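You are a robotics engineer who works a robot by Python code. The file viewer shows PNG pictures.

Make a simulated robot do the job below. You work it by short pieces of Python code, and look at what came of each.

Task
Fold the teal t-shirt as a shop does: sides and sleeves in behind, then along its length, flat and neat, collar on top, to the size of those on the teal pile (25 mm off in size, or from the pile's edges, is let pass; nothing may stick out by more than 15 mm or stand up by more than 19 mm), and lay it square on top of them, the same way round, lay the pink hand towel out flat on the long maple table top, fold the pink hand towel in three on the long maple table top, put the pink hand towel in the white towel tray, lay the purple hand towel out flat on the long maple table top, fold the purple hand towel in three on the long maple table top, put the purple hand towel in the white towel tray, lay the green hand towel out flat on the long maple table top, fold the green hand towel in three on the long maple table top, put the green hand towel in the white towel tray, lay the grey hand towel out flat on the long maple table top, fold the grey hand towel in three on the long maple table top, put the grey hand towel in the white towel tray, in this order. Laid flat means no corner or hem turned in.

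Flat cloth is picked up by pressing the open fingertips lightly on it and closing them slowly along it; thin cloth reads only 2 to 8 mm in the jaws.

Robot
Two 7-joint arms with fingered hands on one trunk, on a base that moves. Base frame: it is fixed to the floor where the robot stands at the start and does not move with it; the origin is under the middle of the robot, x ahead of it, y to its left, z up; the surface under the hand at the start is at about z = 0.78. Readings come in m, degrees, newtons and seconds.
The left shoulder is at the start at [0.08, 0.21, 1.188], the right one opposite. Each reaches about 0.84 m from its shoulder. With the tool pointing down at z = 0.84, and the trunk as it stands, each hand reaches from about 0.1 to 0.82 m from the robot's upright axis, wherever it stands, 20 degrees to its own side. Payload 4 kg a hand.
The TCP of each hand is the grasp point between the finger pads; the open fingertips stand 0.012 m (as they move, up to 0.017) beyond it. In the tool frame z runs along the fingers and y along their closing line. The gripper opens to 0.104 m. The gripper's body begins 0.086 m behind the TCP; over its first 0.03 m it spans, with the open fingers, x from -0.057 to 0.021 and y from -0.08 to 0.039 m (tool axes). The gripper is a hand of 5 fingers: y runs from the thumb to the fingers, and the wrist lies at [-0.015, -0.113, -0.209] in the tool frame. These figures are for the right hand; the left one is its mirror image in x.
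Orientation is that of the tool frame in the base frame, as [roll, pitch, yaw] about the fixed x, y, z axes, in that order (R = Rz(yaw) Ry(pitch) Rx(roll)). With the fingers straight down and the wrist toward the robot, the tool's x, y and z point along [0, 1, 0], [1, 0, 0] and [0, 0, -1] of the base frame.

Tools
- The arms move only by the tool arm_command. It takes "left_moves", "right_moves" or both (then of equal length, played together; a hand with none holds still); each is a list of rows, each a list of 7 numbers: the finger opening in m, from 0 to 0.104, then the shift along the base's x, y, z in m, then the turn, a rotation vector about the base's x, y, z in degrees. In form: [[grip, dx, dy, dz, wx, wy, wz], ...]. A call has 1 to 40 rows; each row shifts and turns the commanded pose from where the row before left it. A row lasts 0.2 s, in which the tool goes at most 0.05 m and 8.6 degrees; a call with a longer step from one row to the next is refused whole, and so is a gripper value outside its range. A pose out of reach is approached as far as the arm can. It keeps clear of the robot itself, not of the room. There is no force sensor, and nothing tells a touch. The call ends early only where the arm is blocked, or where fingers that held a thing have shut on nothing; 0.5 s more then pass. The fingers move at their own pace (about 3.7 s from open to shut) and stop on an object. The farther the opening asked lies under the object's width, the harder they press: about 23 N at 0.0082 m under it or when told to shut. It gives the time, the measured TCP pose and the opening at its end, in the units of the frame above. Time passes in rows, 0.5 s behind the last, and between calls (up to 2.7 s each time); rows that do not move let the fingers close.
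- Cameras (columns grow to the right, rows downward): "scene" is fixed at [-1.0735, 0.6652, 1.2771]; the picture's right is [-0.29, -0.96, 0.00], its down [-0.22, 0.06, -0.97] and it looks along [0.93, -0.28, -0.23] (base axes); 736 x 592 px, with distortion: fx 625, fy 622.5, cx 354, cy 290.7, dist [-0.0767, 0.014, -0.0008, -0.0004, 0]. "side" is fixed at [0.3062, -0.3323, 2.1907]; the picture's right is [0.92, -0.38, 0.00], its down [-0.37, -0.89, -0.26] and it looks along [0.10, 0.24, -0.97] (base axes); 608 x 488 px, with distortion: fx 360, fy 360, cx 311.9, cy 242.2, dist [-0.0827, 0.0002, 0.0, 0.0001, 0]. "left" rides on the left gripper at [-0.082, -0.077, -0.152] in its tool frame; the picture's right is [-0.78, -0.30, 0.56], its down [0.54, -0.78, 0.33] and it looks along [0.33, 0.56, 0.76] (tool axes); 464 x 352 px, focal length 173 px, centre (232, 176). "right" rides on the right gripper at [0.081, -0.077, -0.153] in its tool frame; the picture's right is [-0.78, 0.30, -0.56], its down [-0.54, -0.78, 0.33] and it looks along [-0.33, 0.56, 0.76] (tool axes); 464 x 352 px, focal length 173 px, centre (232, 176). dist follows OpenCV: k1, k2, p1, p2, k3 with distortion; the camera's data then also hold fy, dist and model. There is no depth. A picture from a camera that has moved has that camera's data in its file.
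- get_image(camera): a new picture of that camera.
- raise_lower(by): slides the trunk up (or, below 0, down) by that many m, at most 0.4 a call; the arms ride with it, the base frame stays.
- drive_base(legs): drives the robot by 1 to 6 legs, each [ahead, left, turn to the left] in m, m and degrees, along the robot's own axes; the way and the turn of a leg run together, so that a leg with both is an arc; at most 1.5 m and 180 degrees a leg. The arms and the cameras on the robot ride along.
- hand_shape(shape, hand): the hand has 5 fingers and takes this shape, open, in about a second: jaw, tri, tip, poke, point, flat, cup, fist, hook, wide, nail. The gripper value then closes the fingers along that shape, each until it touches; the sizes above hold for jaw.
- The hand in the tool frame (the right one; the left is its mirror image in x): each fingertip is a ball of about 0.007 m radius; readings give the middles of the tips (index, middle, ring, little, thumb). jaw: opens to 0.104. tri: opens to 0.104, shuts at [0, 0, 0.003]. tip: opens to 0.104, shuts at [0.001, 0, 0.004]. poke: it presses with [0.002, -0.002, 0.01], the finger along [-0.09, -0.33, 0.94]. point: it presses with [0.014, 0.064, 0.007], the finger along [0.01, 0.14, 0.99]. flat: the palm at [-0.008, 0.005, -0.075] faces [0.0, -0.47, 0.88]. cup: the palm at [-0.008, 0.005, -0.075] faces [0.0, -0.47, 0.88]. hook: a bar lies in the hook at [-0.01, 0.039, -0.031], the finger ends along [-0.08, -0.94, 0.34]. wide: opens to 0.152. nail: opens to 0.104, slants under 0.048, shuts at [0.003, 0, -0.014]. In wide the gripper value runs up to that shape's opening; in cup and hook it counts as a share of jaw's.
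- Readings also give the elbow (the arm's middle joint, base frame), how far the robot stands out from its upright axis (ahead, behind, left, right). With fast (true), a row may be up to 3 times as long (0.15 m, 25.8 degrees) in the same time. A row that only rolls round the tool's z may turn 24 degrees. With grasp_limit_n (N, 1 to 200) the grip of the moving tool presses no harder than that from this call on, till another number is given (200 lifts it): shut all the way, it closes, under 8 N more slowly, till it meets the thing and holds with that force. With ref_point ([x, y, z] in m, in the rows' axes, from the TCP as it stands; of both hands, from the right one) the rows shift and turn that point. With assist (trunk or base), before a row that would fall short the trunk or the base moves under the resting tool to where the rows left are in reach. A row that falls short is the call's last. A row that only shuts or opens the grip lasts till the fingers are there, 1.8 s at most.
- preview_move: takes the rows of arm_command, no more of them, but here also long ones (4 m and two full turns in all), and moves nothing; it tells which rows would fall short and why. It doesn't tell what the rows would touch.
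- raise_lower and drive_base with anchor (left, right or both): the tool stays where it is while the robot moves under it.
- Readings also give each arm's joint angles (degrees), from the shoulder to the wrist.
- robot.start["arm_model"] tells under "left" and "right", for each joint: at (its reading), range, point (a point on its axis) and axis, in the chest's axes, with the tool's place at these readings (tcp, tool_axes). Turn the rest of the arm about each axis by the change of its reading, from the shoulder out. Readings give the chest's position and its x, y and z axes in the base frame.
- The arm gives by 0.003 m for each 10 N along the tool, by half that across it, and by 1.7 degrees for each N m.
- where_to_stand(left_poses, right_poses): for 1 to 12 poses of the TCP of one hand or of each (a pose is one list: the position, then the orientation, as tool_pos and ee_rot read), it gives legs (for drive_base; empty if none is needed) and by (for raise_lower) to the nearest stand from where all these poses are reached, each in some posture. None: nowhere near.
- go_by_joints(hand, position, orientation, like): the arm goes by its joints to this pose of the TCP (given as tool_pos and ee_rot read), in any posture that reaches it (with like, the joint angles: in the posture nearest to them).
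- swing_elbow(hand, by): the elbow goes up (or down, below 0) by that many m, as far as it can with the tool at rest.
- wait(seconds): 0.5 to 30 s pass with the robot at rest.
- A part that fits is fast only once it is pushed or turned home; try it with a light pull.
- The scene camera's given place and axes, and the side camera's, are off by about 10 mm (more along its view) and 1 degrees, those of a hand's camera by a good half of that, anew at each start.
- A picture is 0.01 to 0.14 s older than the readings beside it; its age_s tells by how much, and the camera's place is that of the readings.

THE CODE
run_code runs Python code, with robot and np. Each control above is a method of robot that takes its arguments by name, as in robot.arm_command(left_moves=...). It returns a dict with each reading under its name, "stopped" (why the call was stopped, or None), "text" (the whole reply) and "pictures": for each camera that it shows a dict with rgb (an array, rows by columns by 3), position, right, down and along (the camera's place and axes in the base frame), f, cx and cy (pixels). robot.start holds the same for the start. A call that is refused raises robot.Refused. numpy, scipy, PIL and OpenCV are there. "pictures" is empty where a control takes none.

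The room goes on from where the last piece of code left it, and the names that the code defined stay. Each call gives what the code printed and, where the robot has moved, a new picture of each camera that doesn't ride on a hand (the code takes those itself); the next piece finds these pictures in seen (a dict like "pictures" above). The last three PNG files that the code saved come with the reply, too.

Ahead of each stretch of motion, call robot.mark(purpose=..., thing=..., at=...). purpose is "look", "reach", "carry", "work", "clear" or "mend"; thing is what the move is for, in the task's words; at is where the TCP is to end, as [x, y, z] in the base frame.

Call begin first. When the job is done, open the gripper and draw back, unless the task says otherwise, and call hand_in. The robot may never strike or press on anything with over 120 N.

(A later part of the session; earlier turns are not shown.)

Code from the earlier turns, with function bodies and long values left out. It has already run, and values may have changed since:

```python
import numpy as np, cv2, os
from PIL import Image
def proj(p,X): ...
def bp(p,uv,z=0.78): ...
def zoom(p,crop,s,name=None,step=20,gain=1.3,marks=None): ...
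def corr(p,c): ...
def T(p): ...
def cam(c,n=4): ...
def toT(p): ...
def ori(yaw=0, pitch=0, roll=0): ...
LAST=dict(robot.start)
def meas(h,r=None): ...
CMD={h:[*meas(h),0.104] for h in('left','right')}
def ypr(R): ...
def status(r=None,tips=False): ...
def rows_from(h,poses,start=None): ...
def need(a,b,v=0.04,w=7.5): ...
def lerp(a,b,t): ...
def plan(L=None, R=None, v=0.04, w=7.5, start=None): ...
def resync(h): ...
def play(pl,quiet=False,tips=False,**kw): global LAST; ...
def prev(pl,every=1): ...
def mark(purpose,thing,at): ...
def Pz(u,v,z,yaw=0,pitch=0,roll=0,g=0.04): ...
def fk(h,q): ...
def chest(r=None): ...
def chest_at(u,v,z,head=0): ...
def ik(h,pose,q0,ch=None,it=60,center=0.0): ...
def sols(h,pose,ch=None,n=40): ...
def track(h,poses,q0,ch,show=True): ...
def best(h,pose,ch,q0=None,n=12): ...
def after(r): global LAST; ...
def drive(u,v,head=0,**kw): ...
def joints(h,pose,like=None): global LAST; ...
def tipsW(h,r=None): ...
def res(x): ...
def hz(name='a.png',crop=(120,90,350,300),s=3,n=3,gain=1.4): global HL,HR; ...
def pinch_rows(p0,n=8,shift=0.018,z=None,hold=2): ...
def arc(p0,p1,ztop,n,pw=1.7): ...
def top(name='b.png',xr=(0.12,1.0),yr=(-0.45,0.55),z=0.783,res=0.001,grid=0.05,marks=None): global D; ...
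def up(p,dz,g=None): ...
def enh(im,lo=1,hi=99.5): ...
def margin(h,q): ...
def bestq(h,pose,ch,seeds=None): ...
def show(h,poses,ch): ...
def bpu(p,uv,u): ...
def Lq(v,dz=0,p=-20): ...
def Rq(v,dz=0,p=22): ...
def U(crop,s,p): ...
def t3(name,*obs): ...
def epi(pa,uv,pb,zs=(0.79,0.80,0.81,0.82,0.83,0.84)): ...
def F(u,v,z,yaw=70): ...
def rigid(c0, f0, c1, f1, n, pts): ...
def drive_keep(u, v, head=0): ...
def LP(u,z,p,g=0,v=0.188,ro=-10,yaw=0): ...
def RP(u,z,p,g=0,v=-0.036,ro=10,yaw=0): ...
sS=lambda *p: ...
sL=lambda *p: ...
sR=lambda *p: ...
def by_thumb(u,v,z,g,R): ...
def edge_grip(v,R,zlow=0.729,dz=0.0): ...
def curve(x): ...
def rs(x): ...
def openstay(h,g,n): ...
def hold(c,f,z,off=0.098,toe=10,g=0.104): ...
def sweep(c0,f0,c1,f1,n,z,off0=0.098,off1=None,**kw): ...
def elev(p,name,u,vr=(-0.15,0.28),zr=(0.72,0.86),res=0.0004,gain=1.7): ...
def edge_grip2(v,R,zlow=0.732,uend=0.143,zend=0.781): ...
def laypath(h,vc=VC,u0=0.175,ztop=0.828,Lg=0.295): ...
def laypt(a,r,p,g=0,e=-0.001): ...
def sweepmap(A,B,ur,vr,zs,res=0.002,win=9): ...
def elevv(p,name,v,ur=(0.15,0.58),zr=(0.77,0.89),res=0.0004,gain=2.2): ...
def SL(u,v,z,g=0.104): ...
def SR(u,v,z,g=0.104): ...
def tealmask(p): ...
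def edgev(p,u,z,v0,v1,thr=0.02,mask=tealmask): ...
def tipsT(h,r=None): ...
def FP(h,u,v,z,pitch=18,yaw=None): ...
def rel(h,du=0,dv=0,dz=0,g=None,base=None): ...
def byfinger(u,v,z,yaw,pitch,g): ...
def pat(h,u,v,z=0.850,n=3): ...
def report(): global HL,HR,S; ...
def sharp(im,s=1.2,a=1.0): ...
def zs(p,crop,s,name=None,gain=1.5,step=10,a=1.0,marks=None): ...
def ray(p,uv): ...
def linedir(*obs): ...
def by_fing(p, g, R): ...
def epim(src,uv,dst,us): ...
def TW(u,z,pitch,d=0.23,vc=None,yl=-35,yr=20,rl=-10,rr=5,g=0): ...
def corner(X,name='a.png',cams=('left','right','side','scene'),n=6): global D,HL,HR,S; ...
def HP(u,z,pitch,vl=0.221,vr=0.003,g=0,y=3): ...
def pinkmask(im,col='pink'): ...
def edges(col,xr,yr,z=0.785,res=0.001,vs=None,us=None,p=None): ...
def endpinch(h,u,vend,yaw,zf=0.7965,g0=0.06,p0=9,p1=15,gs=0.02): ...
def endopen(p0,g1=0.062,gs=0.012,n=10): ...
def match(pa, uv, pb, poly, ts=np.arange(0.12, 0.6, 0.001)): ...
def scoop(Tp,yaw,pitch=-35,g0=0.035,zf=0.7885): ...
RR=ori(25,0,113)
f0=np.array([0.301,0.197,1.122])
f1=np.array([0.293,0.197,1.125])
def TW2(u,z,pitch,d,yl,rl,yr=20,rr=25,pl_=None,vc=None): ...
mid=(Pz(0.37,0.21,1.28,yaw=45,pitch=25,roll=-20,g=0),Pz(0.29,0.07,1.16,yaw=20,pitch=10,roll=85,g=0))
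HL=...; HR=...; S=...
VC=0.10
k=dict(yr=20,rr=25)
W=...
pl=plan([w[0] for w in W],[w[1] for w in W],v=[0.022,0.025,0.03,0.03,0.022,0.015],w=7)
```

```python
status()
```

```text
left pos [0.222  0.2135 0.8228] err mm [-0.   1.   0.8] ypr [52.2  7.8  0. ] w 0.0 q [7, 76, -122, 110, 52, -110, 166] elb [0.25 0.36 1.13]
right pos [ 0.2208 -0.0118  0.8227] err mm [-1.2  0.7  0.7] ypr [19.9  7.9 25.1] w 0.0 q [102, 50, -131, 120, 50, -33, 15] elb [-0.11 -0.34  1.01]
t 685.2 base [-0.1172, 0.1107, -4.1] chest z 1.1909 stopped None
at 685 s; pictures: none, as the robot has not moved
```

```python
hz('a.png',crop=(100,60,380,330),s=2.5)
top('b.png',xr=(0.05,0.75),yr=(-0.15,0.45),res=0.0008)
S=cam('scene',3); Image.fromarray(np.asarray(S['rgb'])).save('c.png')
status(tips=True)
```

```text
left pos [0.222  0.2135 0.8228] err mm [-0.   1.   0.8] ypr [52.2  7.8  0. ] w 0.0 q [7, 76, -122, 110, 52, -110, 166] elb [0.25 0.36 1.13]
   tips [[-0.0061, 0.006, 0.0059], [0.0137, 0.0039, 0.0046], [0.0282, -0.0005, -0.0001], [0.0431, 0.0022, -0.012], [0.0003, -0.0049, 0.0037]] low z [0.8108 0.8118 0.8158 0.828  0.8115]
right pos [ 0.2208 -0.0118  0.8227] err mm [-1.2  0.7  0.7] ypr [19.9  7.9 25.1] w 0.0 q [102, 50, -131, 120, 50, -33, 15] elb [-0.11 -0.34  1.01]
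   tips [[0.0063, 0.005, 0.0055], [-0.012, 0.0024, 0.0036], [-0.0285, -0.001, -0.0002], [-0.0428, 0.0019, -0.012], [0.0006, -0.0079, 0.0039]] low z [0.8141 0.8078 0.8038 0.8088 0.8114]
t 685.2 base [-0.1172, 0.1107, -4.1] chest z 1.1909 stopped None
at 685 s; pictures: a.png, b.png, c.png
```

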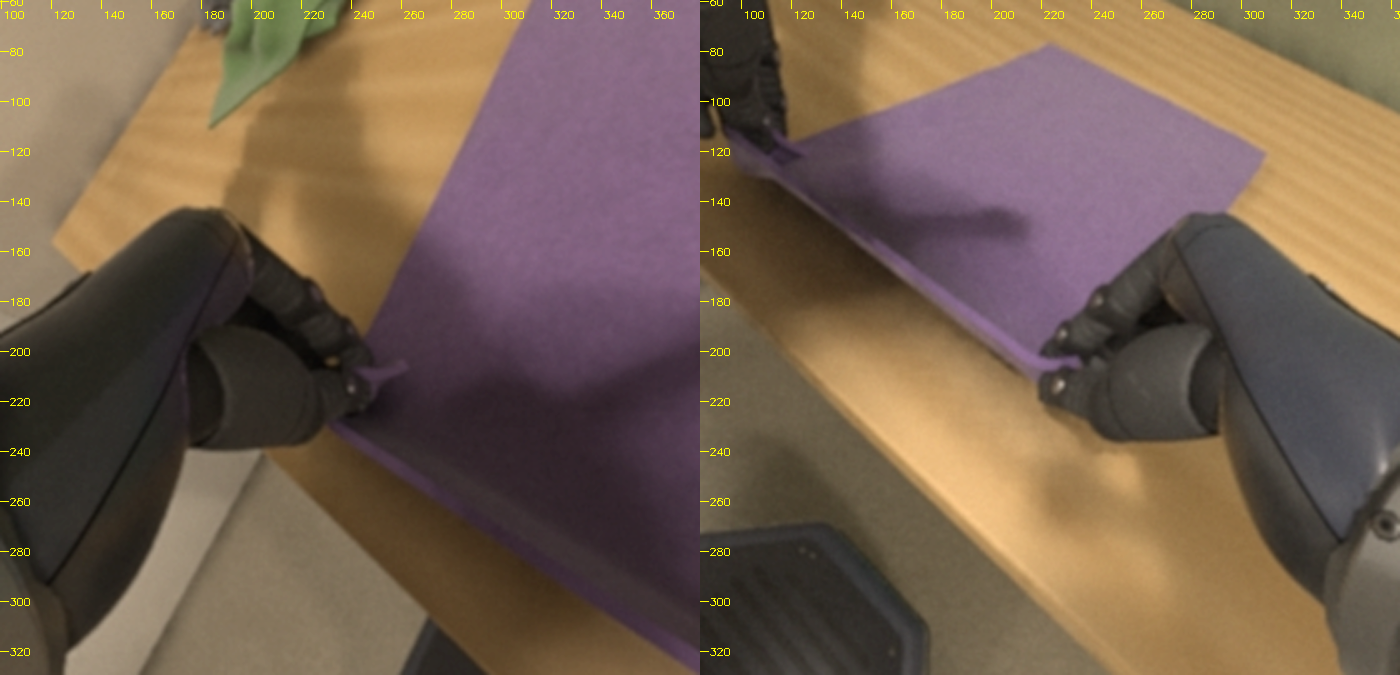

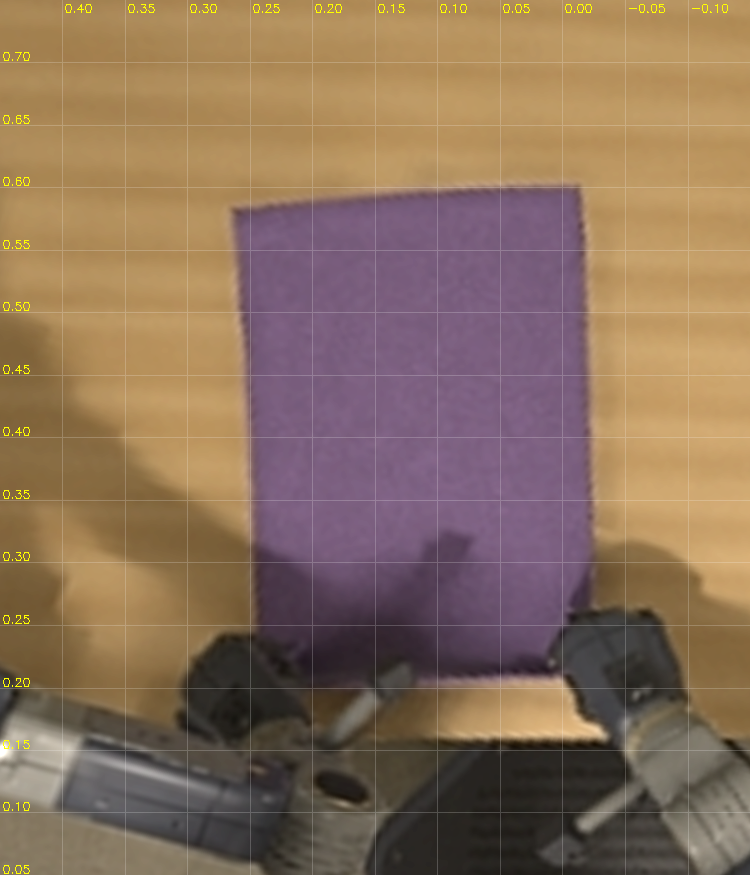

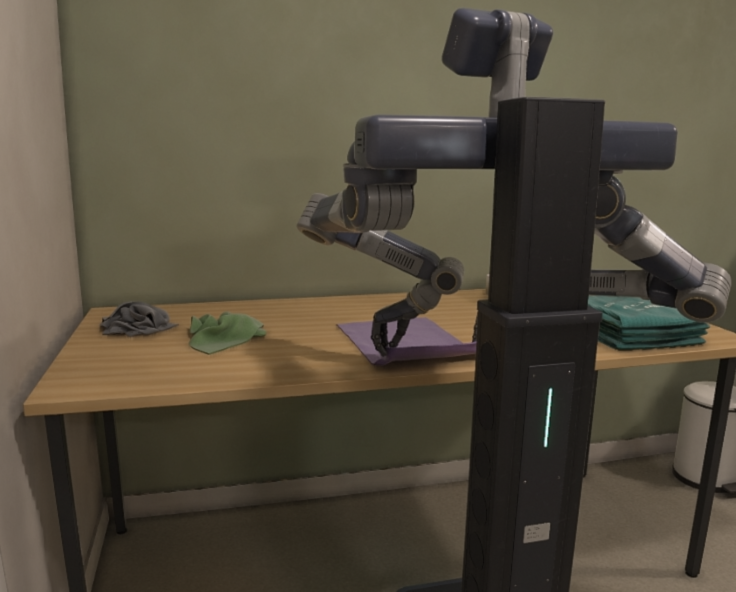

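```python
mark('clear','purple hand towel',(0.19,0.29,0.825))
pL,RL,_=CMD['left']
def thL(du,dv,dz,g,yaw=52): 
    t0=pL+RL@np.array([0,-0.007,0.003])
    return by_thumb(t0[0]+du,t0[1]+dv,t0[2]+dz,g,ori(yaw,8,0))
L=[thL(-0.002,0.003,-0.002,0.02),thL(-0.012,0.018,-0.006,0.045,48),thL(-0.04,0.065,-0.008,0.045,38)]
R=[rel('right',-0.004,-0.004,0,0.02),rel('right',-0.012,-0.02,0,0.045),rel('right',-0.015,-0.06,0.004,0.045)]
pl=plan(L,R,v=[0.003,0.005,0.009]); r=prev(pl)
if 'every row' in r['text']:
    play(pl,tips=True)
    hz('a.png',crop=(100,60,380,330),s=2.5)
    top('b.png',xr=(0.05,0.75),yr=(-0.15,0.45),res=0.0008)
```

```text
15 rows, every 1 : every row is in reach
left fingertips at the last pose, as now bent (base frame): [[0.228, 0.277, 0.813], [0.215, 0.293, 0.813], [0.203, 0.302, 0.817], [0.195, 0.314, 0.83], [0.215, 0.277, 0.813]]
right fingertips at the last pose, as now bent (base frame): [[0.204, -0.075, 0.825], [0.207, -0.092, 0.818], [0.209, -0.108, 0.815], [0.217, -0.125, 0.82], [0.193, -0.084, 0.822]]
left pos [0.2007 0.2919 0.8175] err mm [-0.   1.8  0.4] ypr [38.1  8.  -0.2] w 0.0448 q [24, 78, -141, 126, 30, -103, 161] elb [0.23 0.44 1.14]
   tips [[-0.0058, 0.0297, 0.0036], [0.0109, 0.0285, 0.0036], [0.0281, 0.0302, -0.0001], [0.0428, 0.0319, -0.0117], [0.0, -0.0306, 0.0029]] low z [0.8111 0.8109 0.8147 0.8264 0.8034]
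right pos [ 0.2058 -0.0715  0.8272] err mm [-1.2  1.   1.2] ypr [20.   7.9 25. ] w 0.0444 q [92, 77, -137, 119, 65, -8, 17] elb [-0.07 -0.4   1.14]
   tips [[0.0055, 0.0294, 0.0043], [-0.011, 0.0296, 0.0036], [-0.0281, 0.0298, 0.0002], [-0.0439, 0.0329, -0.0116], [-0.0014, -0.0294, 0.0029]] low z [0.8227 0.8164 0.8124 0.8168 0.813 ]
t 688.7 base [-0.1172, 0.1107, -4.1] chest z 1.1911 stopped None
at 689 s; pictures: scene, side, a.png, b.png
```

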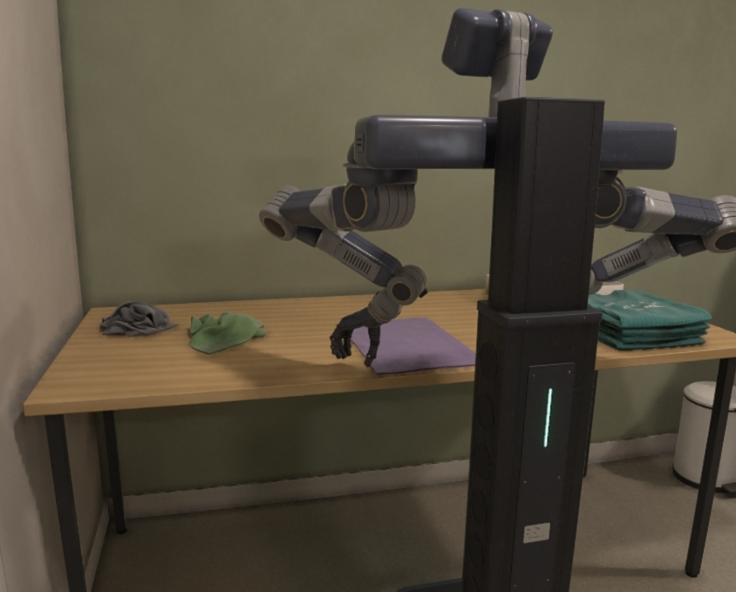

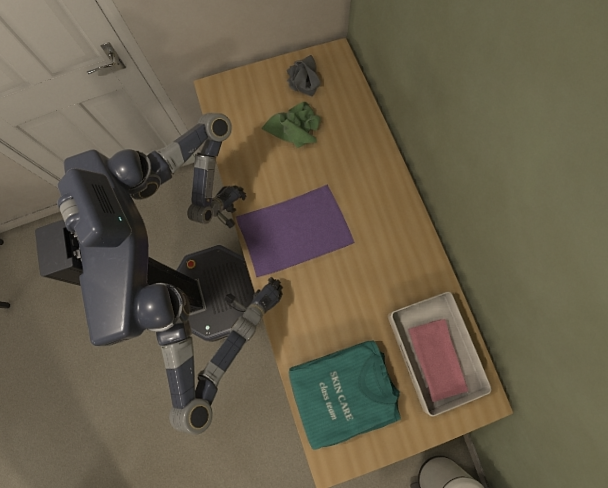

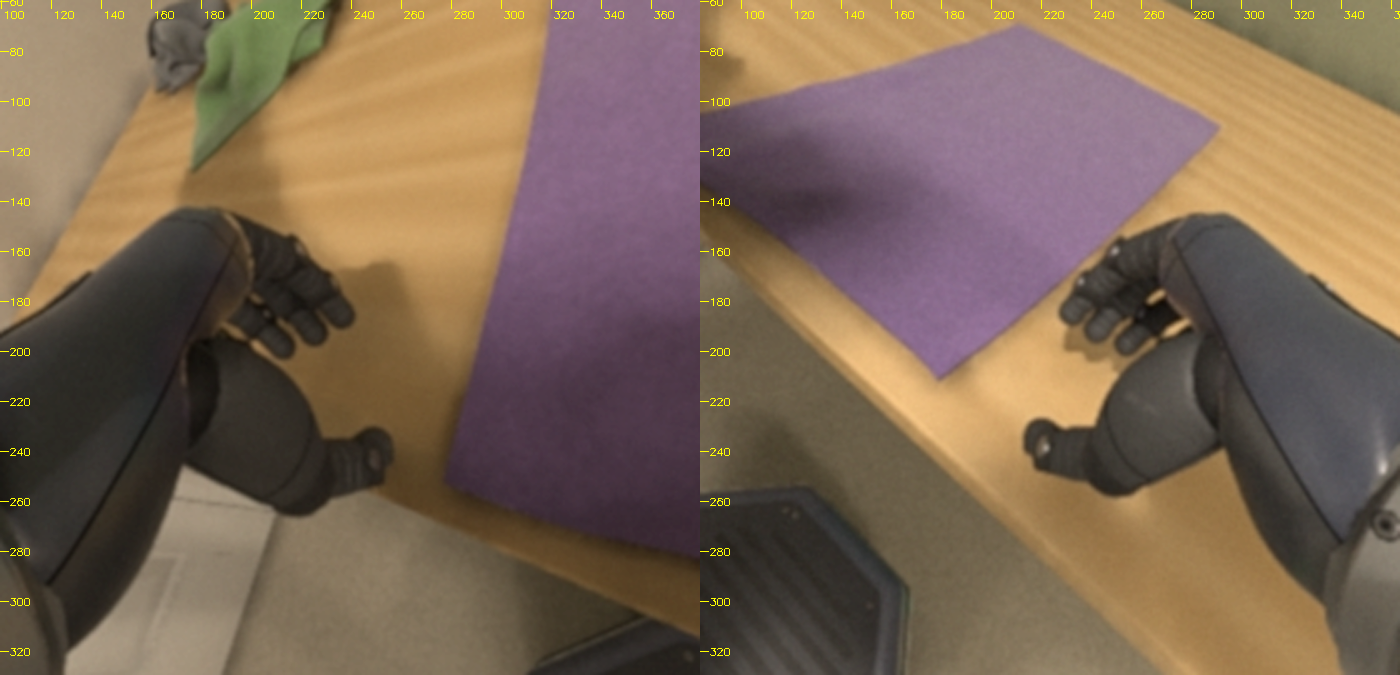

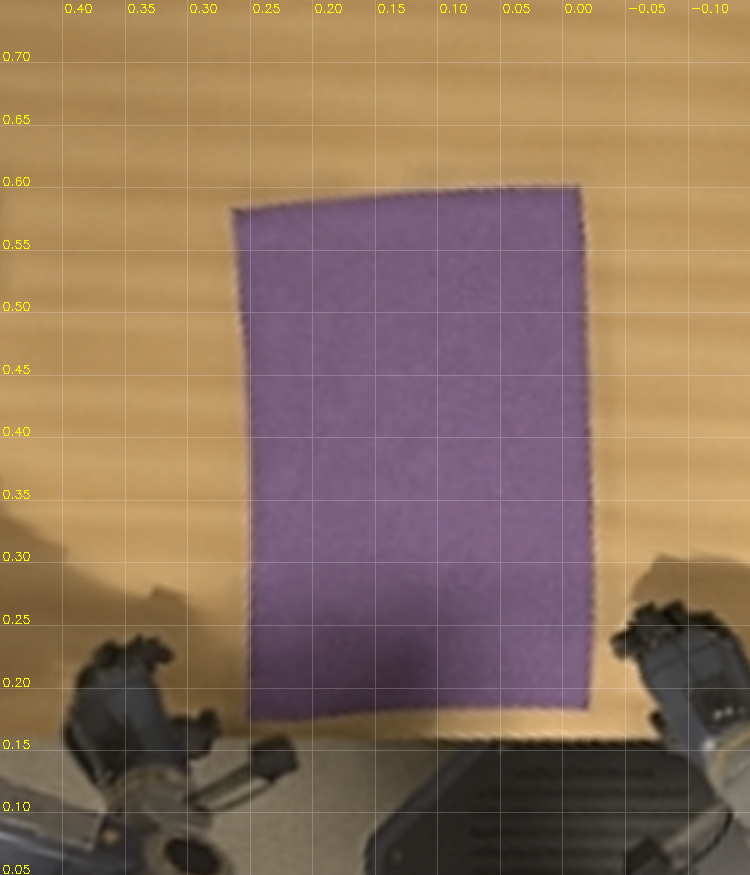

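```python
edges('purple',(0.10,0.70),(-0.10,0.35),vs=[0.24,0.2,0.12,0.04,0.005],us=[0.2,0.3,0.4,0.5,0.56])
mark('reach','purple hand towel',(0.558,0.236,0.7925))
L=[Pz(0.27,0.285,0.87,yaw=22,pitch=6,g=0.04),Pz(0.47,0.25,0.865,yaw=3,pitch=3,g=0.04),Pz(0.545,0.238,0.835,yaw=0,pitch=2,g=0.04),Pz(0.558,0.236,0.808,yaw=0,pitch=2,g=0.04)]
R=[Pz(0.28,-0.06,0.87,yaw=14,pitch=6,roll=14,g=0.04),Pz(0.48,-0.01,0.865,yaw=6,pitch=3,roll=2,g=0.04),Pz(0.56,0.009,0.835,yaw=5,pitch=2,g=0.04),Pz(0.5735,0.012,0.808,yaw=5,pitch=2,g=0.04)]
pl=plan(L,R,v=[0.03,0.04,0.03,0.015]); r=prev(pl)
if 'every row' in r['text']:
    play(pl,tips=True)
    hz('a.png',crop=(170,130,330,290),s=4)
    top('b.png',xr=(0.05,0.75),yr=(-0.15,0.45),res=0.0008)
```

```text
v 0.24 u 0.178 0.58
v 0.2 u 0.18 0.585
v 0.12 u 0.187 0.593
v 0.04 u 0.187 0.597
v 0.005 u 0.187 0.597
u 0.2 v -0.019 0.247
u 0.3 v -0.021 0.245
u 0.4 v -0.019 0.247
u 0.5 v -0.016 0.254
u 0.56 v -0.015 0.258
15 rows, every 1 : every row is in reach
left fingertips at the last pose, as now bent (base frame): [[0.601, 0.194, 0.806], [0.602, 0.211, 0.805], [0.604, 0.228, 0.809], [0.606, 0.243, 0.822], [0.542, 0.204, 0.804]]
right fingertips at the last pose, as now bent (base frame): [[0.602, -0.016, 0.806], [0.603, -0.033, 0.806], [0.603, -0.05, 0.81], [0.605, -0.065, 0.822], [0.543, -0.025, 0.805]]
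left pos [0.5584 0.2379 0.8079] err mm [ 0.4  1.9 -0.1] ypr [ 0.1  1.8 -0.4] w 0.0416 q [18, 84, -123, 56, 63, -33, 66] elb [0.24 0.42 1.17]
   tips [[-0.0058, 0.0268, 0.0036], [0.01, 0.0268, 0.004], [0.0284, 0.0268, -0.0001], [0.0436, 0.0299, -0.0116], [-0.0003, -0.028, 0.0034]] low z [0.7982 0.7977 0.8016 0.8131 0.7966]
right pos [0.5721 0.0132 0.8094] err mm [-1.4  1.2  1.4] ypr [4.9 2.1 0.1] w 0.0406 q [14, 65, -80, 48, 40, -47, 41] elb [ 0.21 -0.19  1.06]
   tips [[0.0061, 0.0263, 0.0036], [-0.011, 0.0269, 0.0043], [-0.0281, 0.0285, 0.0003], [-0.0429, 0.029, -0.0116], [-0.0002, -0.028, 0.0036]] low z [0.7998 0.7991 0.8031 0.815  0.7978]
t 692.2 base [-0.1172, 0.1107, -4.1] chest z 1.1909 stopped None
at 692 s; pictures: scene, side, a.png, b.png
```

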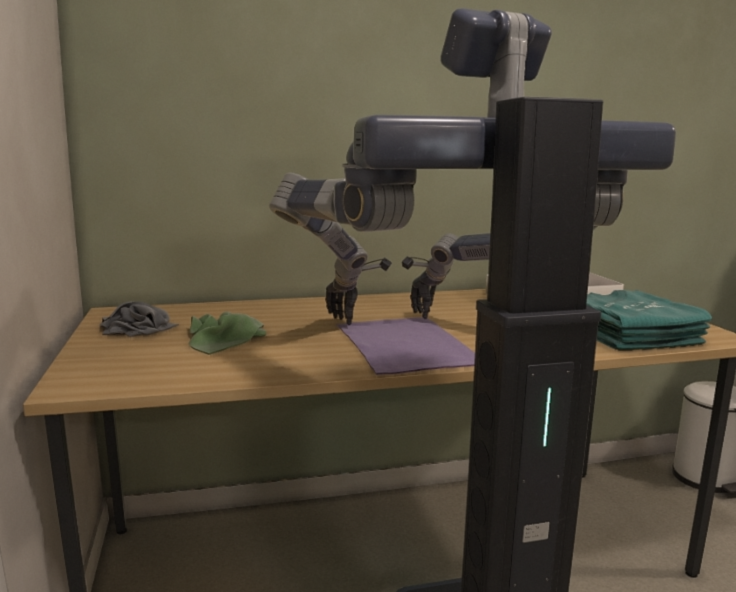

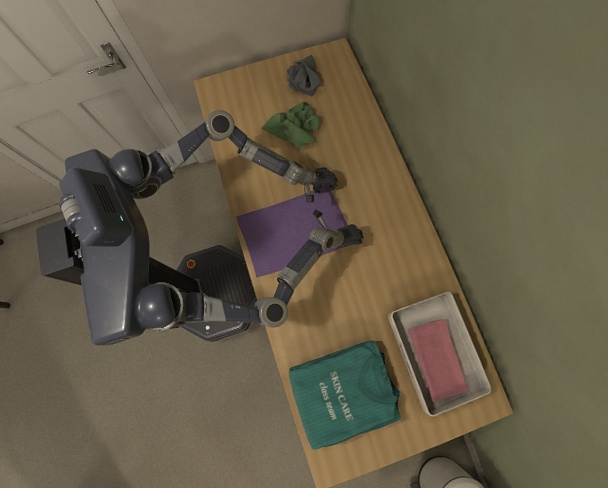

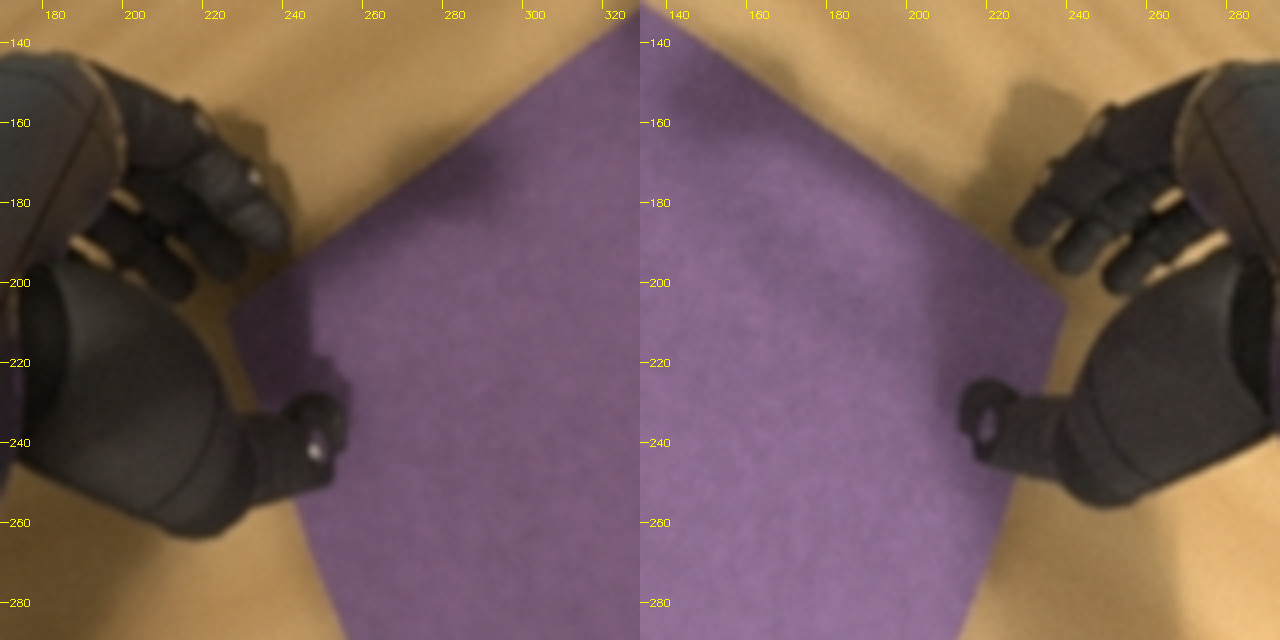

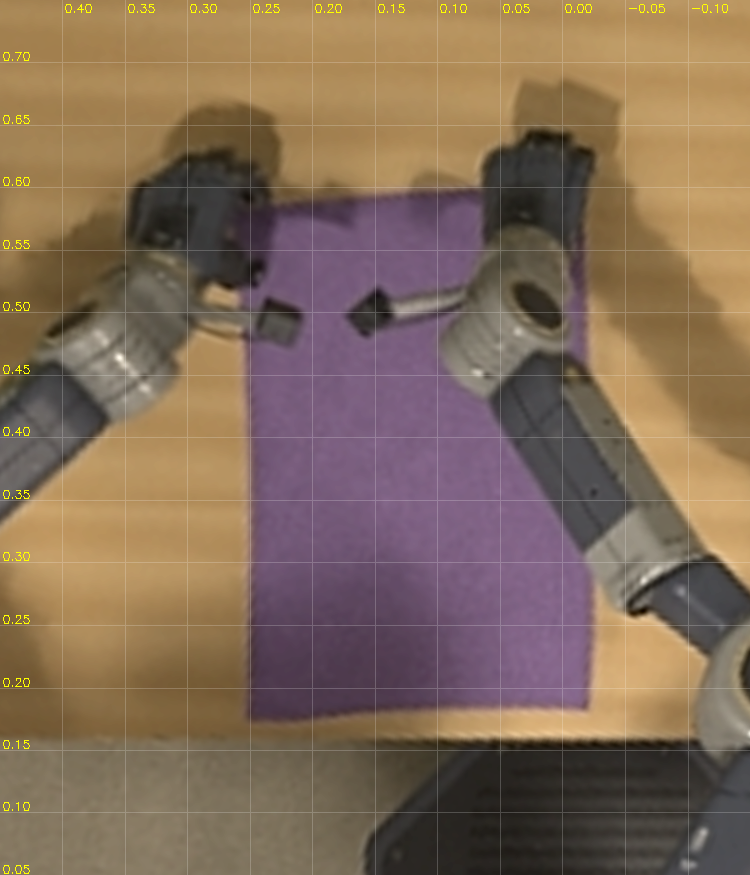

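```python
for p,pts in[(HL,[(227,208),(245,194),(280,170)]),(HR,[(240,205),(224,193),(190,170)])]:
    for uv in pts: print(uv,np.round(T(bp(p,uv,0.784)),4), np.round(T(bp(p,uv,0.777)),4))
print(tipsT('left')); print(tipsT('right'))
for h,p in(('left',HL),('right',HR)):
    print(np.round(proj(toT(p),tipsT(h)),1))
```

```text
(227, 208) [[0.5791 0.2637 0.784 ]] [[0.583  0.2677 0.777 ]]
(245, 194) [[0.5829 0.234  0.784 ]] [[0.587  0.2369 0.777 ]]
(280, 170) [[0.5859 0.1839 0.784 ]] [[0.5901 0.1847 0.777 ]]
(240, 205) [[ 0.5972 -0.0102  0.784 ]] [[ 0.6018 -0.014   0.777 ]]
(224, 193) [[0.5972 0.0178 0.784 ]] [[0.6018 0.0151 0.777 ]]
(190, 170) [[0.5944 0.0697 0.784 ]] [[0.5988 0.069  0.777 ]]
[[0.58530342 0.2321682  0.80518414]
 [0.5852829  0.24796501 0.80467405]
 [0.58511552 0.26639286 0.80864347]
 [0.58782075 0.28167912 0.82012877]
 [0.5305128  0.2375427  0.80362438]]
[[ 0.59789837  0.02159602  0.8067768 ]
 [ 0.59998778  0.00461385  0.80606941]
 [ 0.60290196 -0.01230561  0.8100955 ]
 [ 0.60423643 -0.02706631  0.82197998]
 [ 0.54437479  0.0106688   0.80477605]]
[[236.2 186.1]
 [225.7 193.1]
 [211.7 200. ]
 [195.2 201.7]
 [248.7 235.1]]
[[232.  185.3]
 [242.7 192.3]
 [255.3 197.4]
 [270.6 200.8]
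 [221.  231.4]]
at 692 s; pictures: none, as the robot has not moved
```

```python
mark('work','purple hand towel',(0.535,0.236,0.825))
PL=Pz(0.556,0.235,0.7925,yaw=0,pitch=2,g=0.04); PR=Pz(0.5725,0.012,0.7918,yaw=5,pitch=2,g=0.04)
L=[PL]+pinch_rows(PL,n=8,shift=-0.018,hold=3); R=[PR]+pinch_rows(PR,n=8,shift=-0.018,hold=3)
pl=plan(L,R,v=0.008); play(pl,tips=True)
hz('a.png',crop=(170,130,330,290),s=4)
```

```text
left pos [0.5391 0.2363 0.7943] err mm [1.1 1.3 1.8] ypr [ 0.1  2.1 -0.3] w 0.0105 q [20, 84, -125, 61, 56, -33, 74] elb [0.24 0.42 1.17]
   tips [[-0.0053, 0.0136, 0.0035], [0.0105, 0.0134, 0.0045], [0.028, 0.0076, -0.0005], [0.0431, 0.0099, -0.012], [-0.0032, -0.0018, -0.0005]] low z [0.7843 0.7832 0.7879 0.7994 0.7878]
right pos [0.5542 0.0113 0.7937] err mm [-0.4  0.9  1.9] ypr [4.8 2.2 0.1] w 0.0063 q [16, 62, -81, 52, 36, -48, 44] elb [ 0.2  -0.2   1.05]
   tips [[0.0049, 0.0086, 0.0034], [-0.0095, 0.0063, 0.0018], [-0.0281, 0.0059, 0.001], [-0.0423, 0.0086, -0.0122], [0.0015, 0.0048, -0.0032]] low z [0.7836 0.7851 0.7859 0.7991 0.7901]
t 695.5 base [-0.1172, 0.1107, -4.1] chest z 1.1909 stopped None
at 696 s; pictures: scene, side, a.png
```

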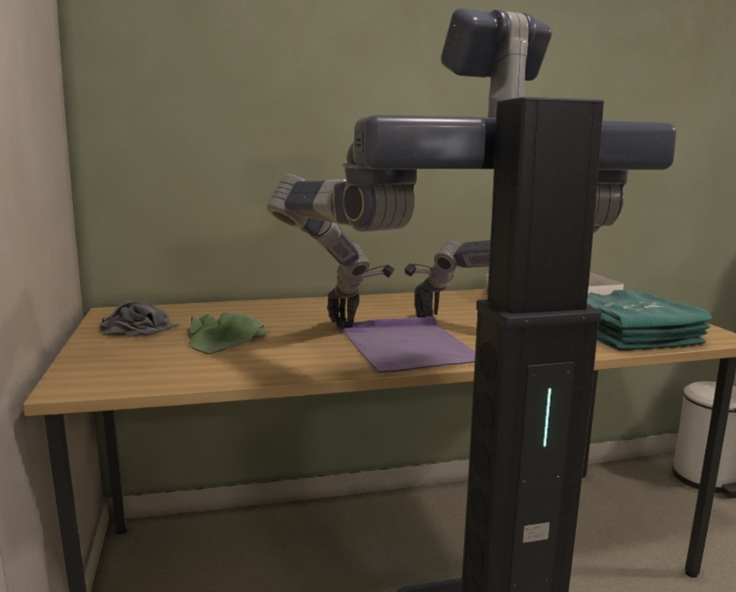

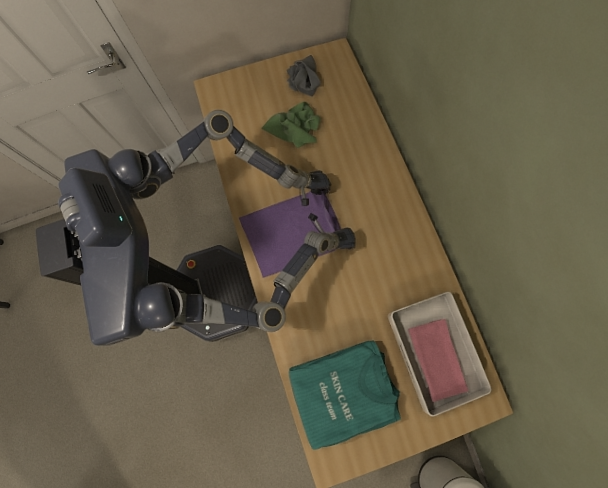

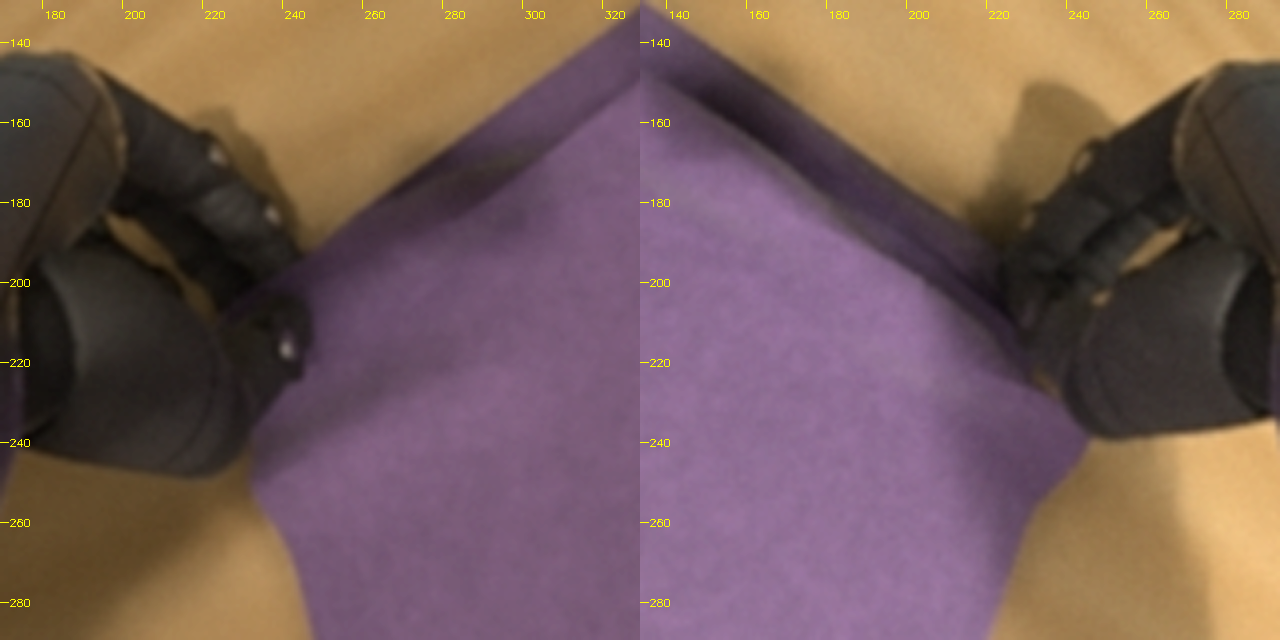

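```python
HL=cam('left',8);HR=cam('right',8)
Image.fromarray(np.hstack([zoom(HL,(205,170,275,250),9,gain=2.6),zoom(HR,(190,170,260,250),9,gain=2.6)])).save('a.png')
top('b.png',xr=(0.12,0.7),yr=(-0.1,0.35),res=0.0006)
cL=np.round(proj(toT(HL),[0.55,0.0,0.79])[0]).astype(int); cR=np.round(proj(toT(HR),[0.54,0.24,0.79])[0]).astype(int); print(cL,cR)
S=cam('scene',8)
Image.fromarray(np.hstack([cv2.resize(zs(HL,(cL[0]-30,cL[1]-30,cL[0]+30,cL[1]+30),8,gain=1.8),(480,480)),cv2.resize(zs(HR,(cR[0]-30,cR[1]-30,cR[0]+30,cR[1]+30),8,gain=1.8),(480,480)),cv2.resize(zs(S,(325,270,445,390),4,gain=1.8),(480,480))])).save('c.png')
```

```text
[531  23] [-29  43]
Traceback (most recent call last):
  File "code229", line 6, in <module>
    Image.fromarray(np.hstack([cv2.resize(zs(HL,(cL[0]-30,cL[1]-30,cL[0]+30,cL[1]+30),8,gain=1.8),(480,480)),cv2.resize(zs(HR,(cR[0]-30,cR[1]-30,cR[0]+30,cR[1]+30),8,gain=1.8),(480,480)),cv2.resize(zs(S,(325,270,445,390),4,gain=1.8),(480,480))])).save('c.png')
                                          ~~^^^^^^^^^^^^^^^^^^^^^^^^^^^^^^^^^^^^^^^^^^^^^^^^^^^^^
  File "code139", line 6, in zs
    return zoom(q,crop,s,name,step=step,gain=gain,marks=marks)
  File "code3", line 4, in zoom
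    im=cv2.resize(im,None,fx=s,fy=s,interpolation=cv2.INTER_CUBIC)
cv2.error: OpenCV(4.12.0) /io/opencv/modules/imgproc/src/resize.cpp:4208: error: (-215:Assertion failed) !ssize.empty() in function 'resize'
at 696 s; pictures: a.png, b.png
```

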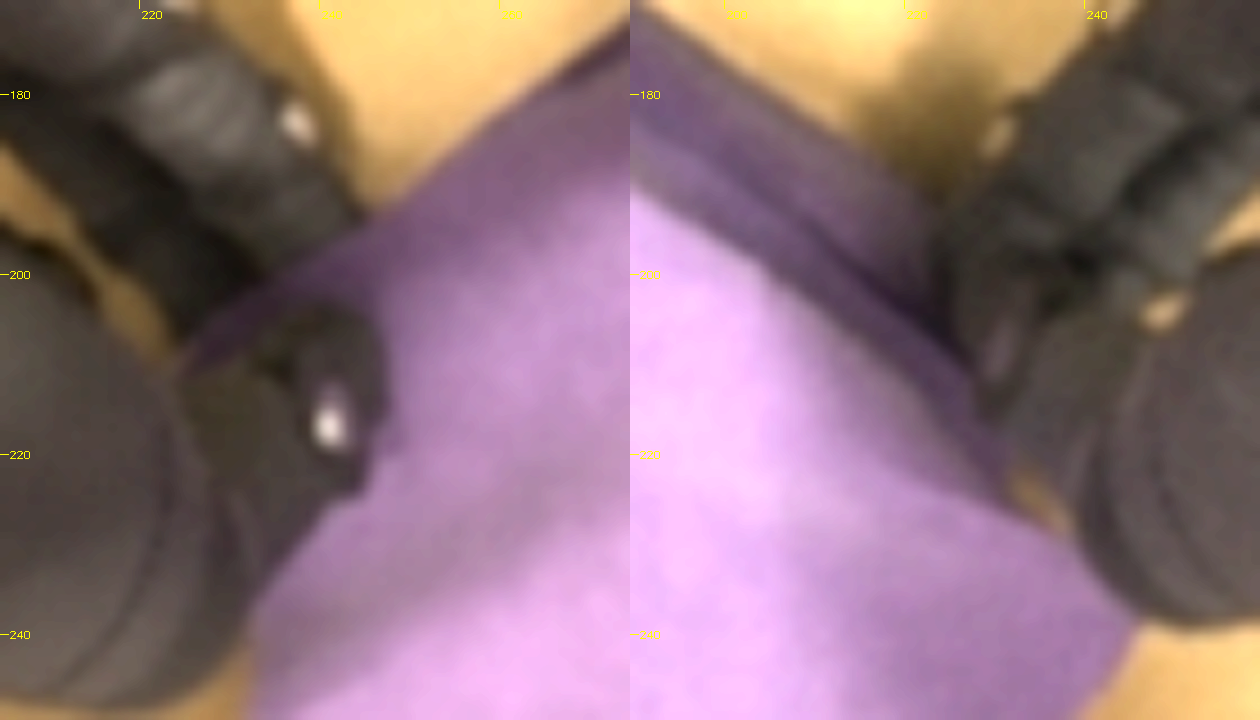

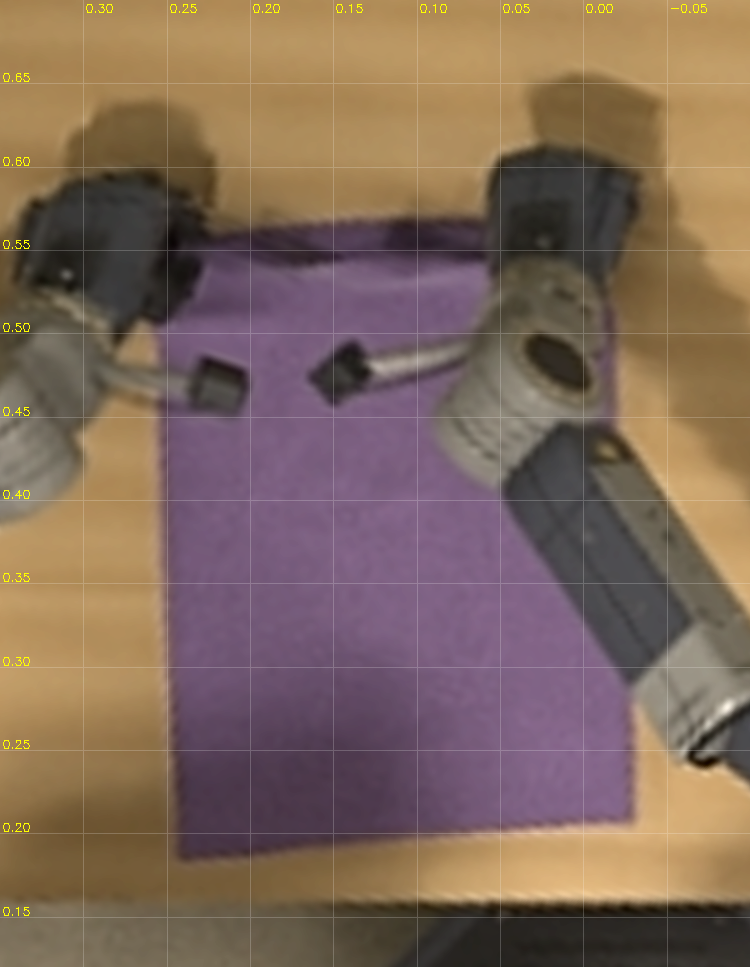

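```python
L=[Pz(0.533,0.235,0.825,yaw=0,pitch=4,g=0)];R=[Pz(0.549,0.011,0.825,yaw=5,pitch=4,g=0)]
play(plan(L,R,v=0.01),tips=True)
hz('a.png',crop=(170,130,330,290),s=4,gain=1.8)
top('b.png',xr=(0.12,0.7),yr=(-0.1,0.35),res=0.0006)
```

```text
STOPPED stopped in row 4 (right hand): the held thing left the tool; the commanded pose is now the measured one
clock: 696.7
left_tool_pos: [0.5475, 0.2027, 0.8249]
left_ee_rot: [176.3, 0.2, 86.4]
left_gripper_width: 0.0095
left_shape: jaw
left_fingertips: [[-0.0053, 0.0136, 0.0035], [0.0112, 0.0118, 0.0042], [0.0289, 0.0065, 0.0001], [0.0428, 0.0078, -0.0115], [-0.0021, -0.0015, -0.0013]]
left_joint angles: [22.5, 87.5, -123.5, 67.5, 52.8, -36.2, 77.8]
left_elbow: [0.258, 0.423, 1.189]
right_tool_pos: [0.5478, -0.0233, 0.8258]
right_ee_rot: [176.1, 0.0, 91.3]
right_gripper_width: 0.0
right_shape: jaw
right_fingertips: [[0.0053, 0.0057, 0.0043], [-0.0108, 0.0014, 0.0051], [-0.0281, -0.0001, -0.0006], [-
left pos [0.5336 0.2369 0.8249] err mm [ 0.6  1.9 -0.1] ypr [ 0.   3.7 -0.2] w 0.0095 q [22, 88, -124, 68, 53, -36, 78] elb [0.23 0.44 1.19]
   tips [[-0.0053, 0.0136, 0.0035], [0.0112, 0.0118, 0.0042], [0.0289, 0.0065, 0.0001], [0.0428, 0.0078, -0.0115], [-0.0021, -0.0015, -0.0013]] low z [0.8153 0.8144 0.8181 0.8297 0.8191]
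right pos [0.5482 0.0113 0.8258] err mm [-0.8  0.3  0.8] ypr [4.9 3.9 0. ] w 0.0 q [20, 64, -82, 60, 34, -51, 47] elb [ 0.2  -0.22  1.06]
   tips [[0.0053, 0.0057, 0.0043], [-0.0108, 0.0014, 0.0051], [-0.0281, -0.0001, -0.0006], [-0.0419, 0.002, -0.0115], [0.0002, -0.0037, 0.0036]] low z [0.8149 0.8138 0.8194 0.8304 0.815 ]
t 696.7 base [-0.1172, 0.1107, -4.1] chest z 1.1914 stopped stopped in row 4 (right hand): the held thing left the tool; the commanded pose is now the measured one
at 697 s; pictures: scene, side, a.png, b.png
```

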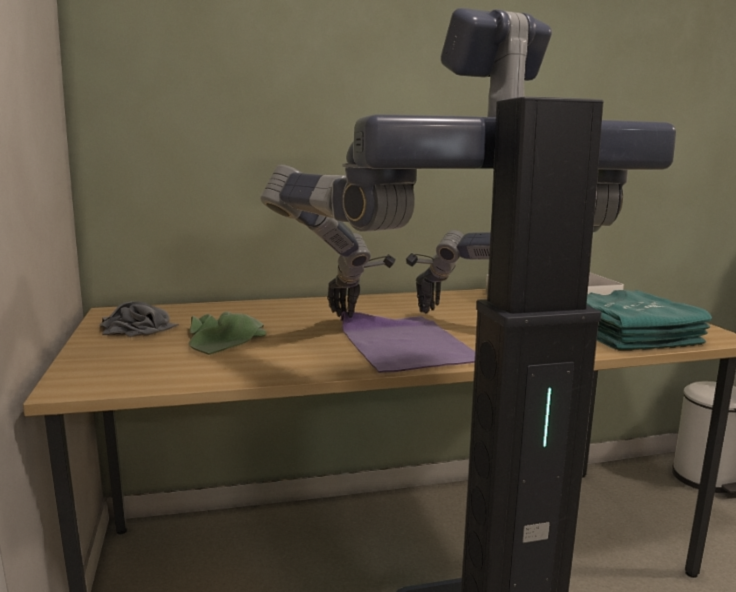

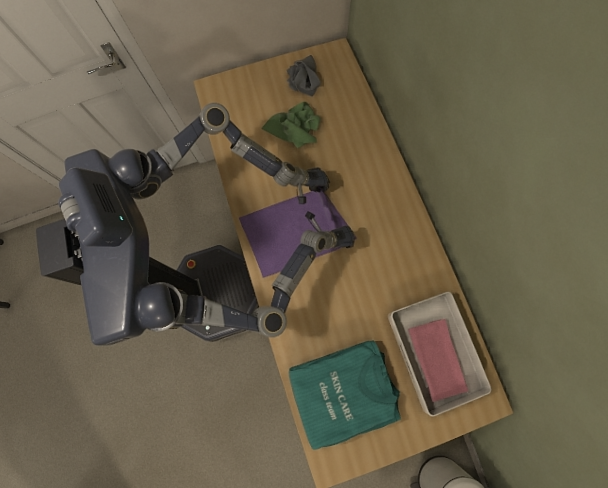

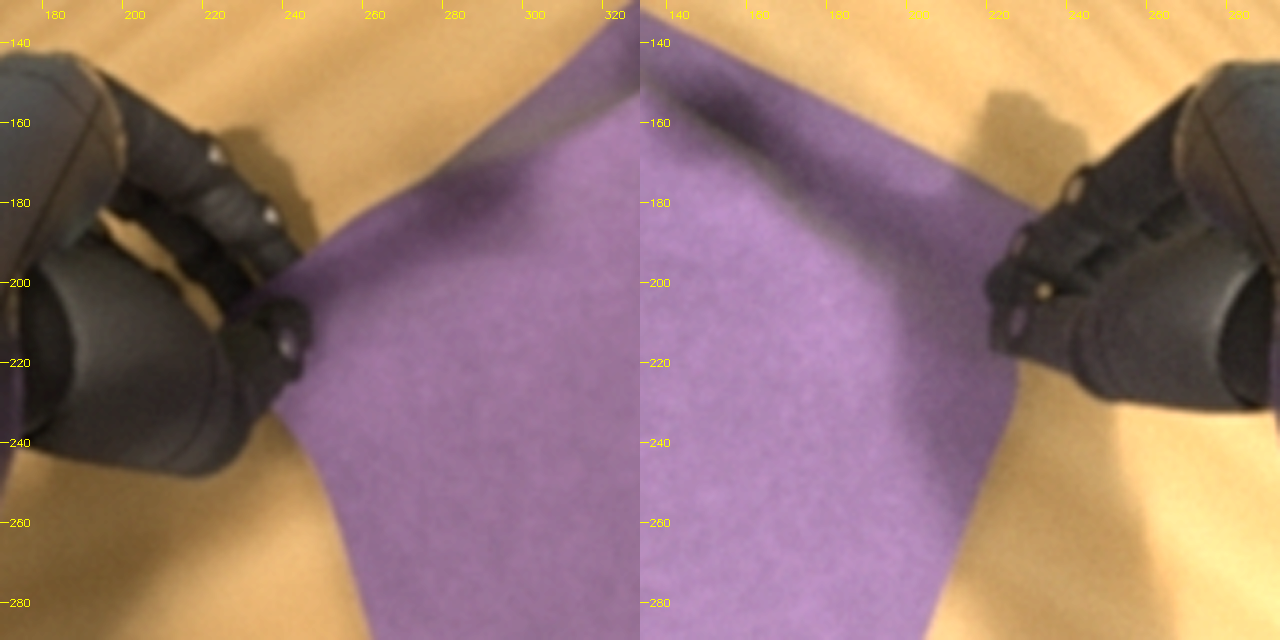

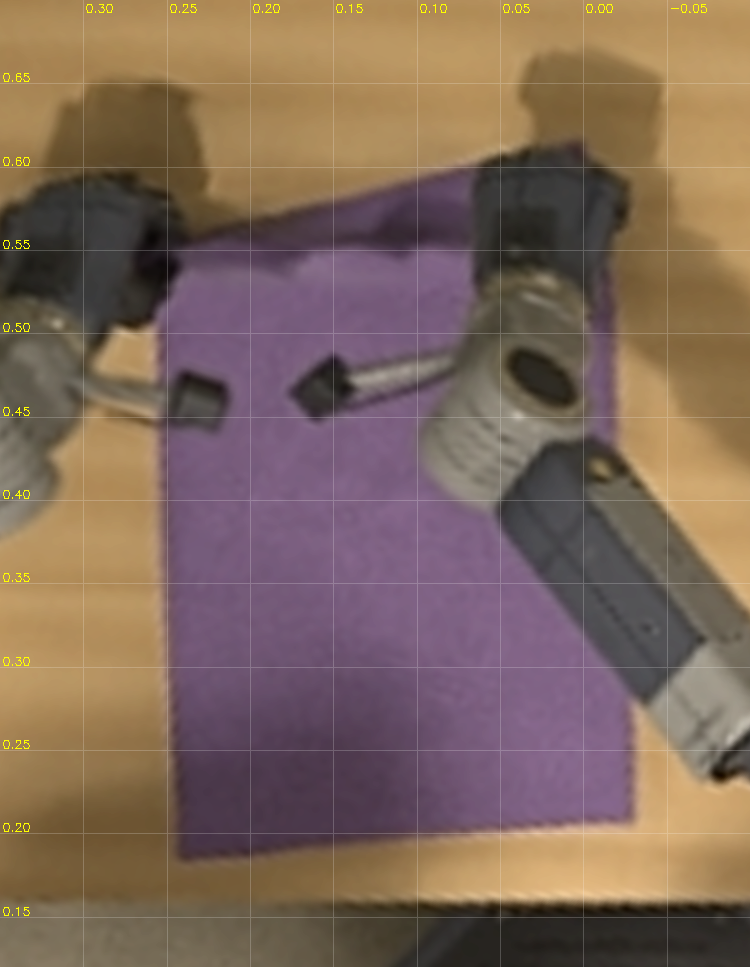

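```python
mark('mend','purple hand towel',(0.557,0.019,0.7925))
CMD['left']=list(Pz(0.533,0.235,0.825,yaw=0,pitch=4,g=0))
PR=Pz(0.567,0.02,0.7922,yaw=5,pitch=3,g=0.045)
R=[Pz(0.562,0.018,0.818,yaw=5,pitch=3,g=0.045),Pz(0.567,0.02,0.803,yaw=5,pitch=3,g=0.045),PR]+pinch_rows(PR,n=9,shift=-0.010,hold=3)
pl=plan(None,R,v=[0.004,0.008,0.006]+[0.01]*12); play(pl,tips=True)
hz('a.png',crop=(170,130,330,290),s=4,gain=1.8)
```

```text
left pos [0.5337 0.2366 0.8249] err mm [ 0.7  1.6 -0.1] ypr [ 0.   3.7 -0.2] w 0.0066 q [22, 88, -124, 67, 53, -36, 78] elb [0.23 0.44 1.19]
   tips [[-0.0053, 0.0136, 0.0035], [0.0111, 0.0123, 0.0051], [0.0279, 0.0046, -0.0002], [0.0431, 0.0073, -0.0118], [-0.0016, -0.0018, 0.0001]] low z [0.8153 0.8136 0.8183 0.83   0.8177]
right pos [0.5577 0.0196 0.7937] err mm [0.6 0.4 1.5] ypr [4.9 3.3 0.2] w 0.0123 q [15, 62, -81, 52, 34, -47, 45] elb [ 0.2  -0.2   1.05]
   tips [[0.0056, 0.0154, 0.0041], [-0.0111, 0.0152, 0.0037], [-0.0278, 0.0101, 0.0011], [-0.0434, 0.0123, -0.012], [0.0014, -0.0024, -0.0003]] low z [0.7835 0.7838 0.7861 0.7992 0.7869]
t 701.8 base [-0.1172, 0.1107, -4.1] chest z 1.1914 stopped None
at 702 s; pictures: scene, side, a.png
```

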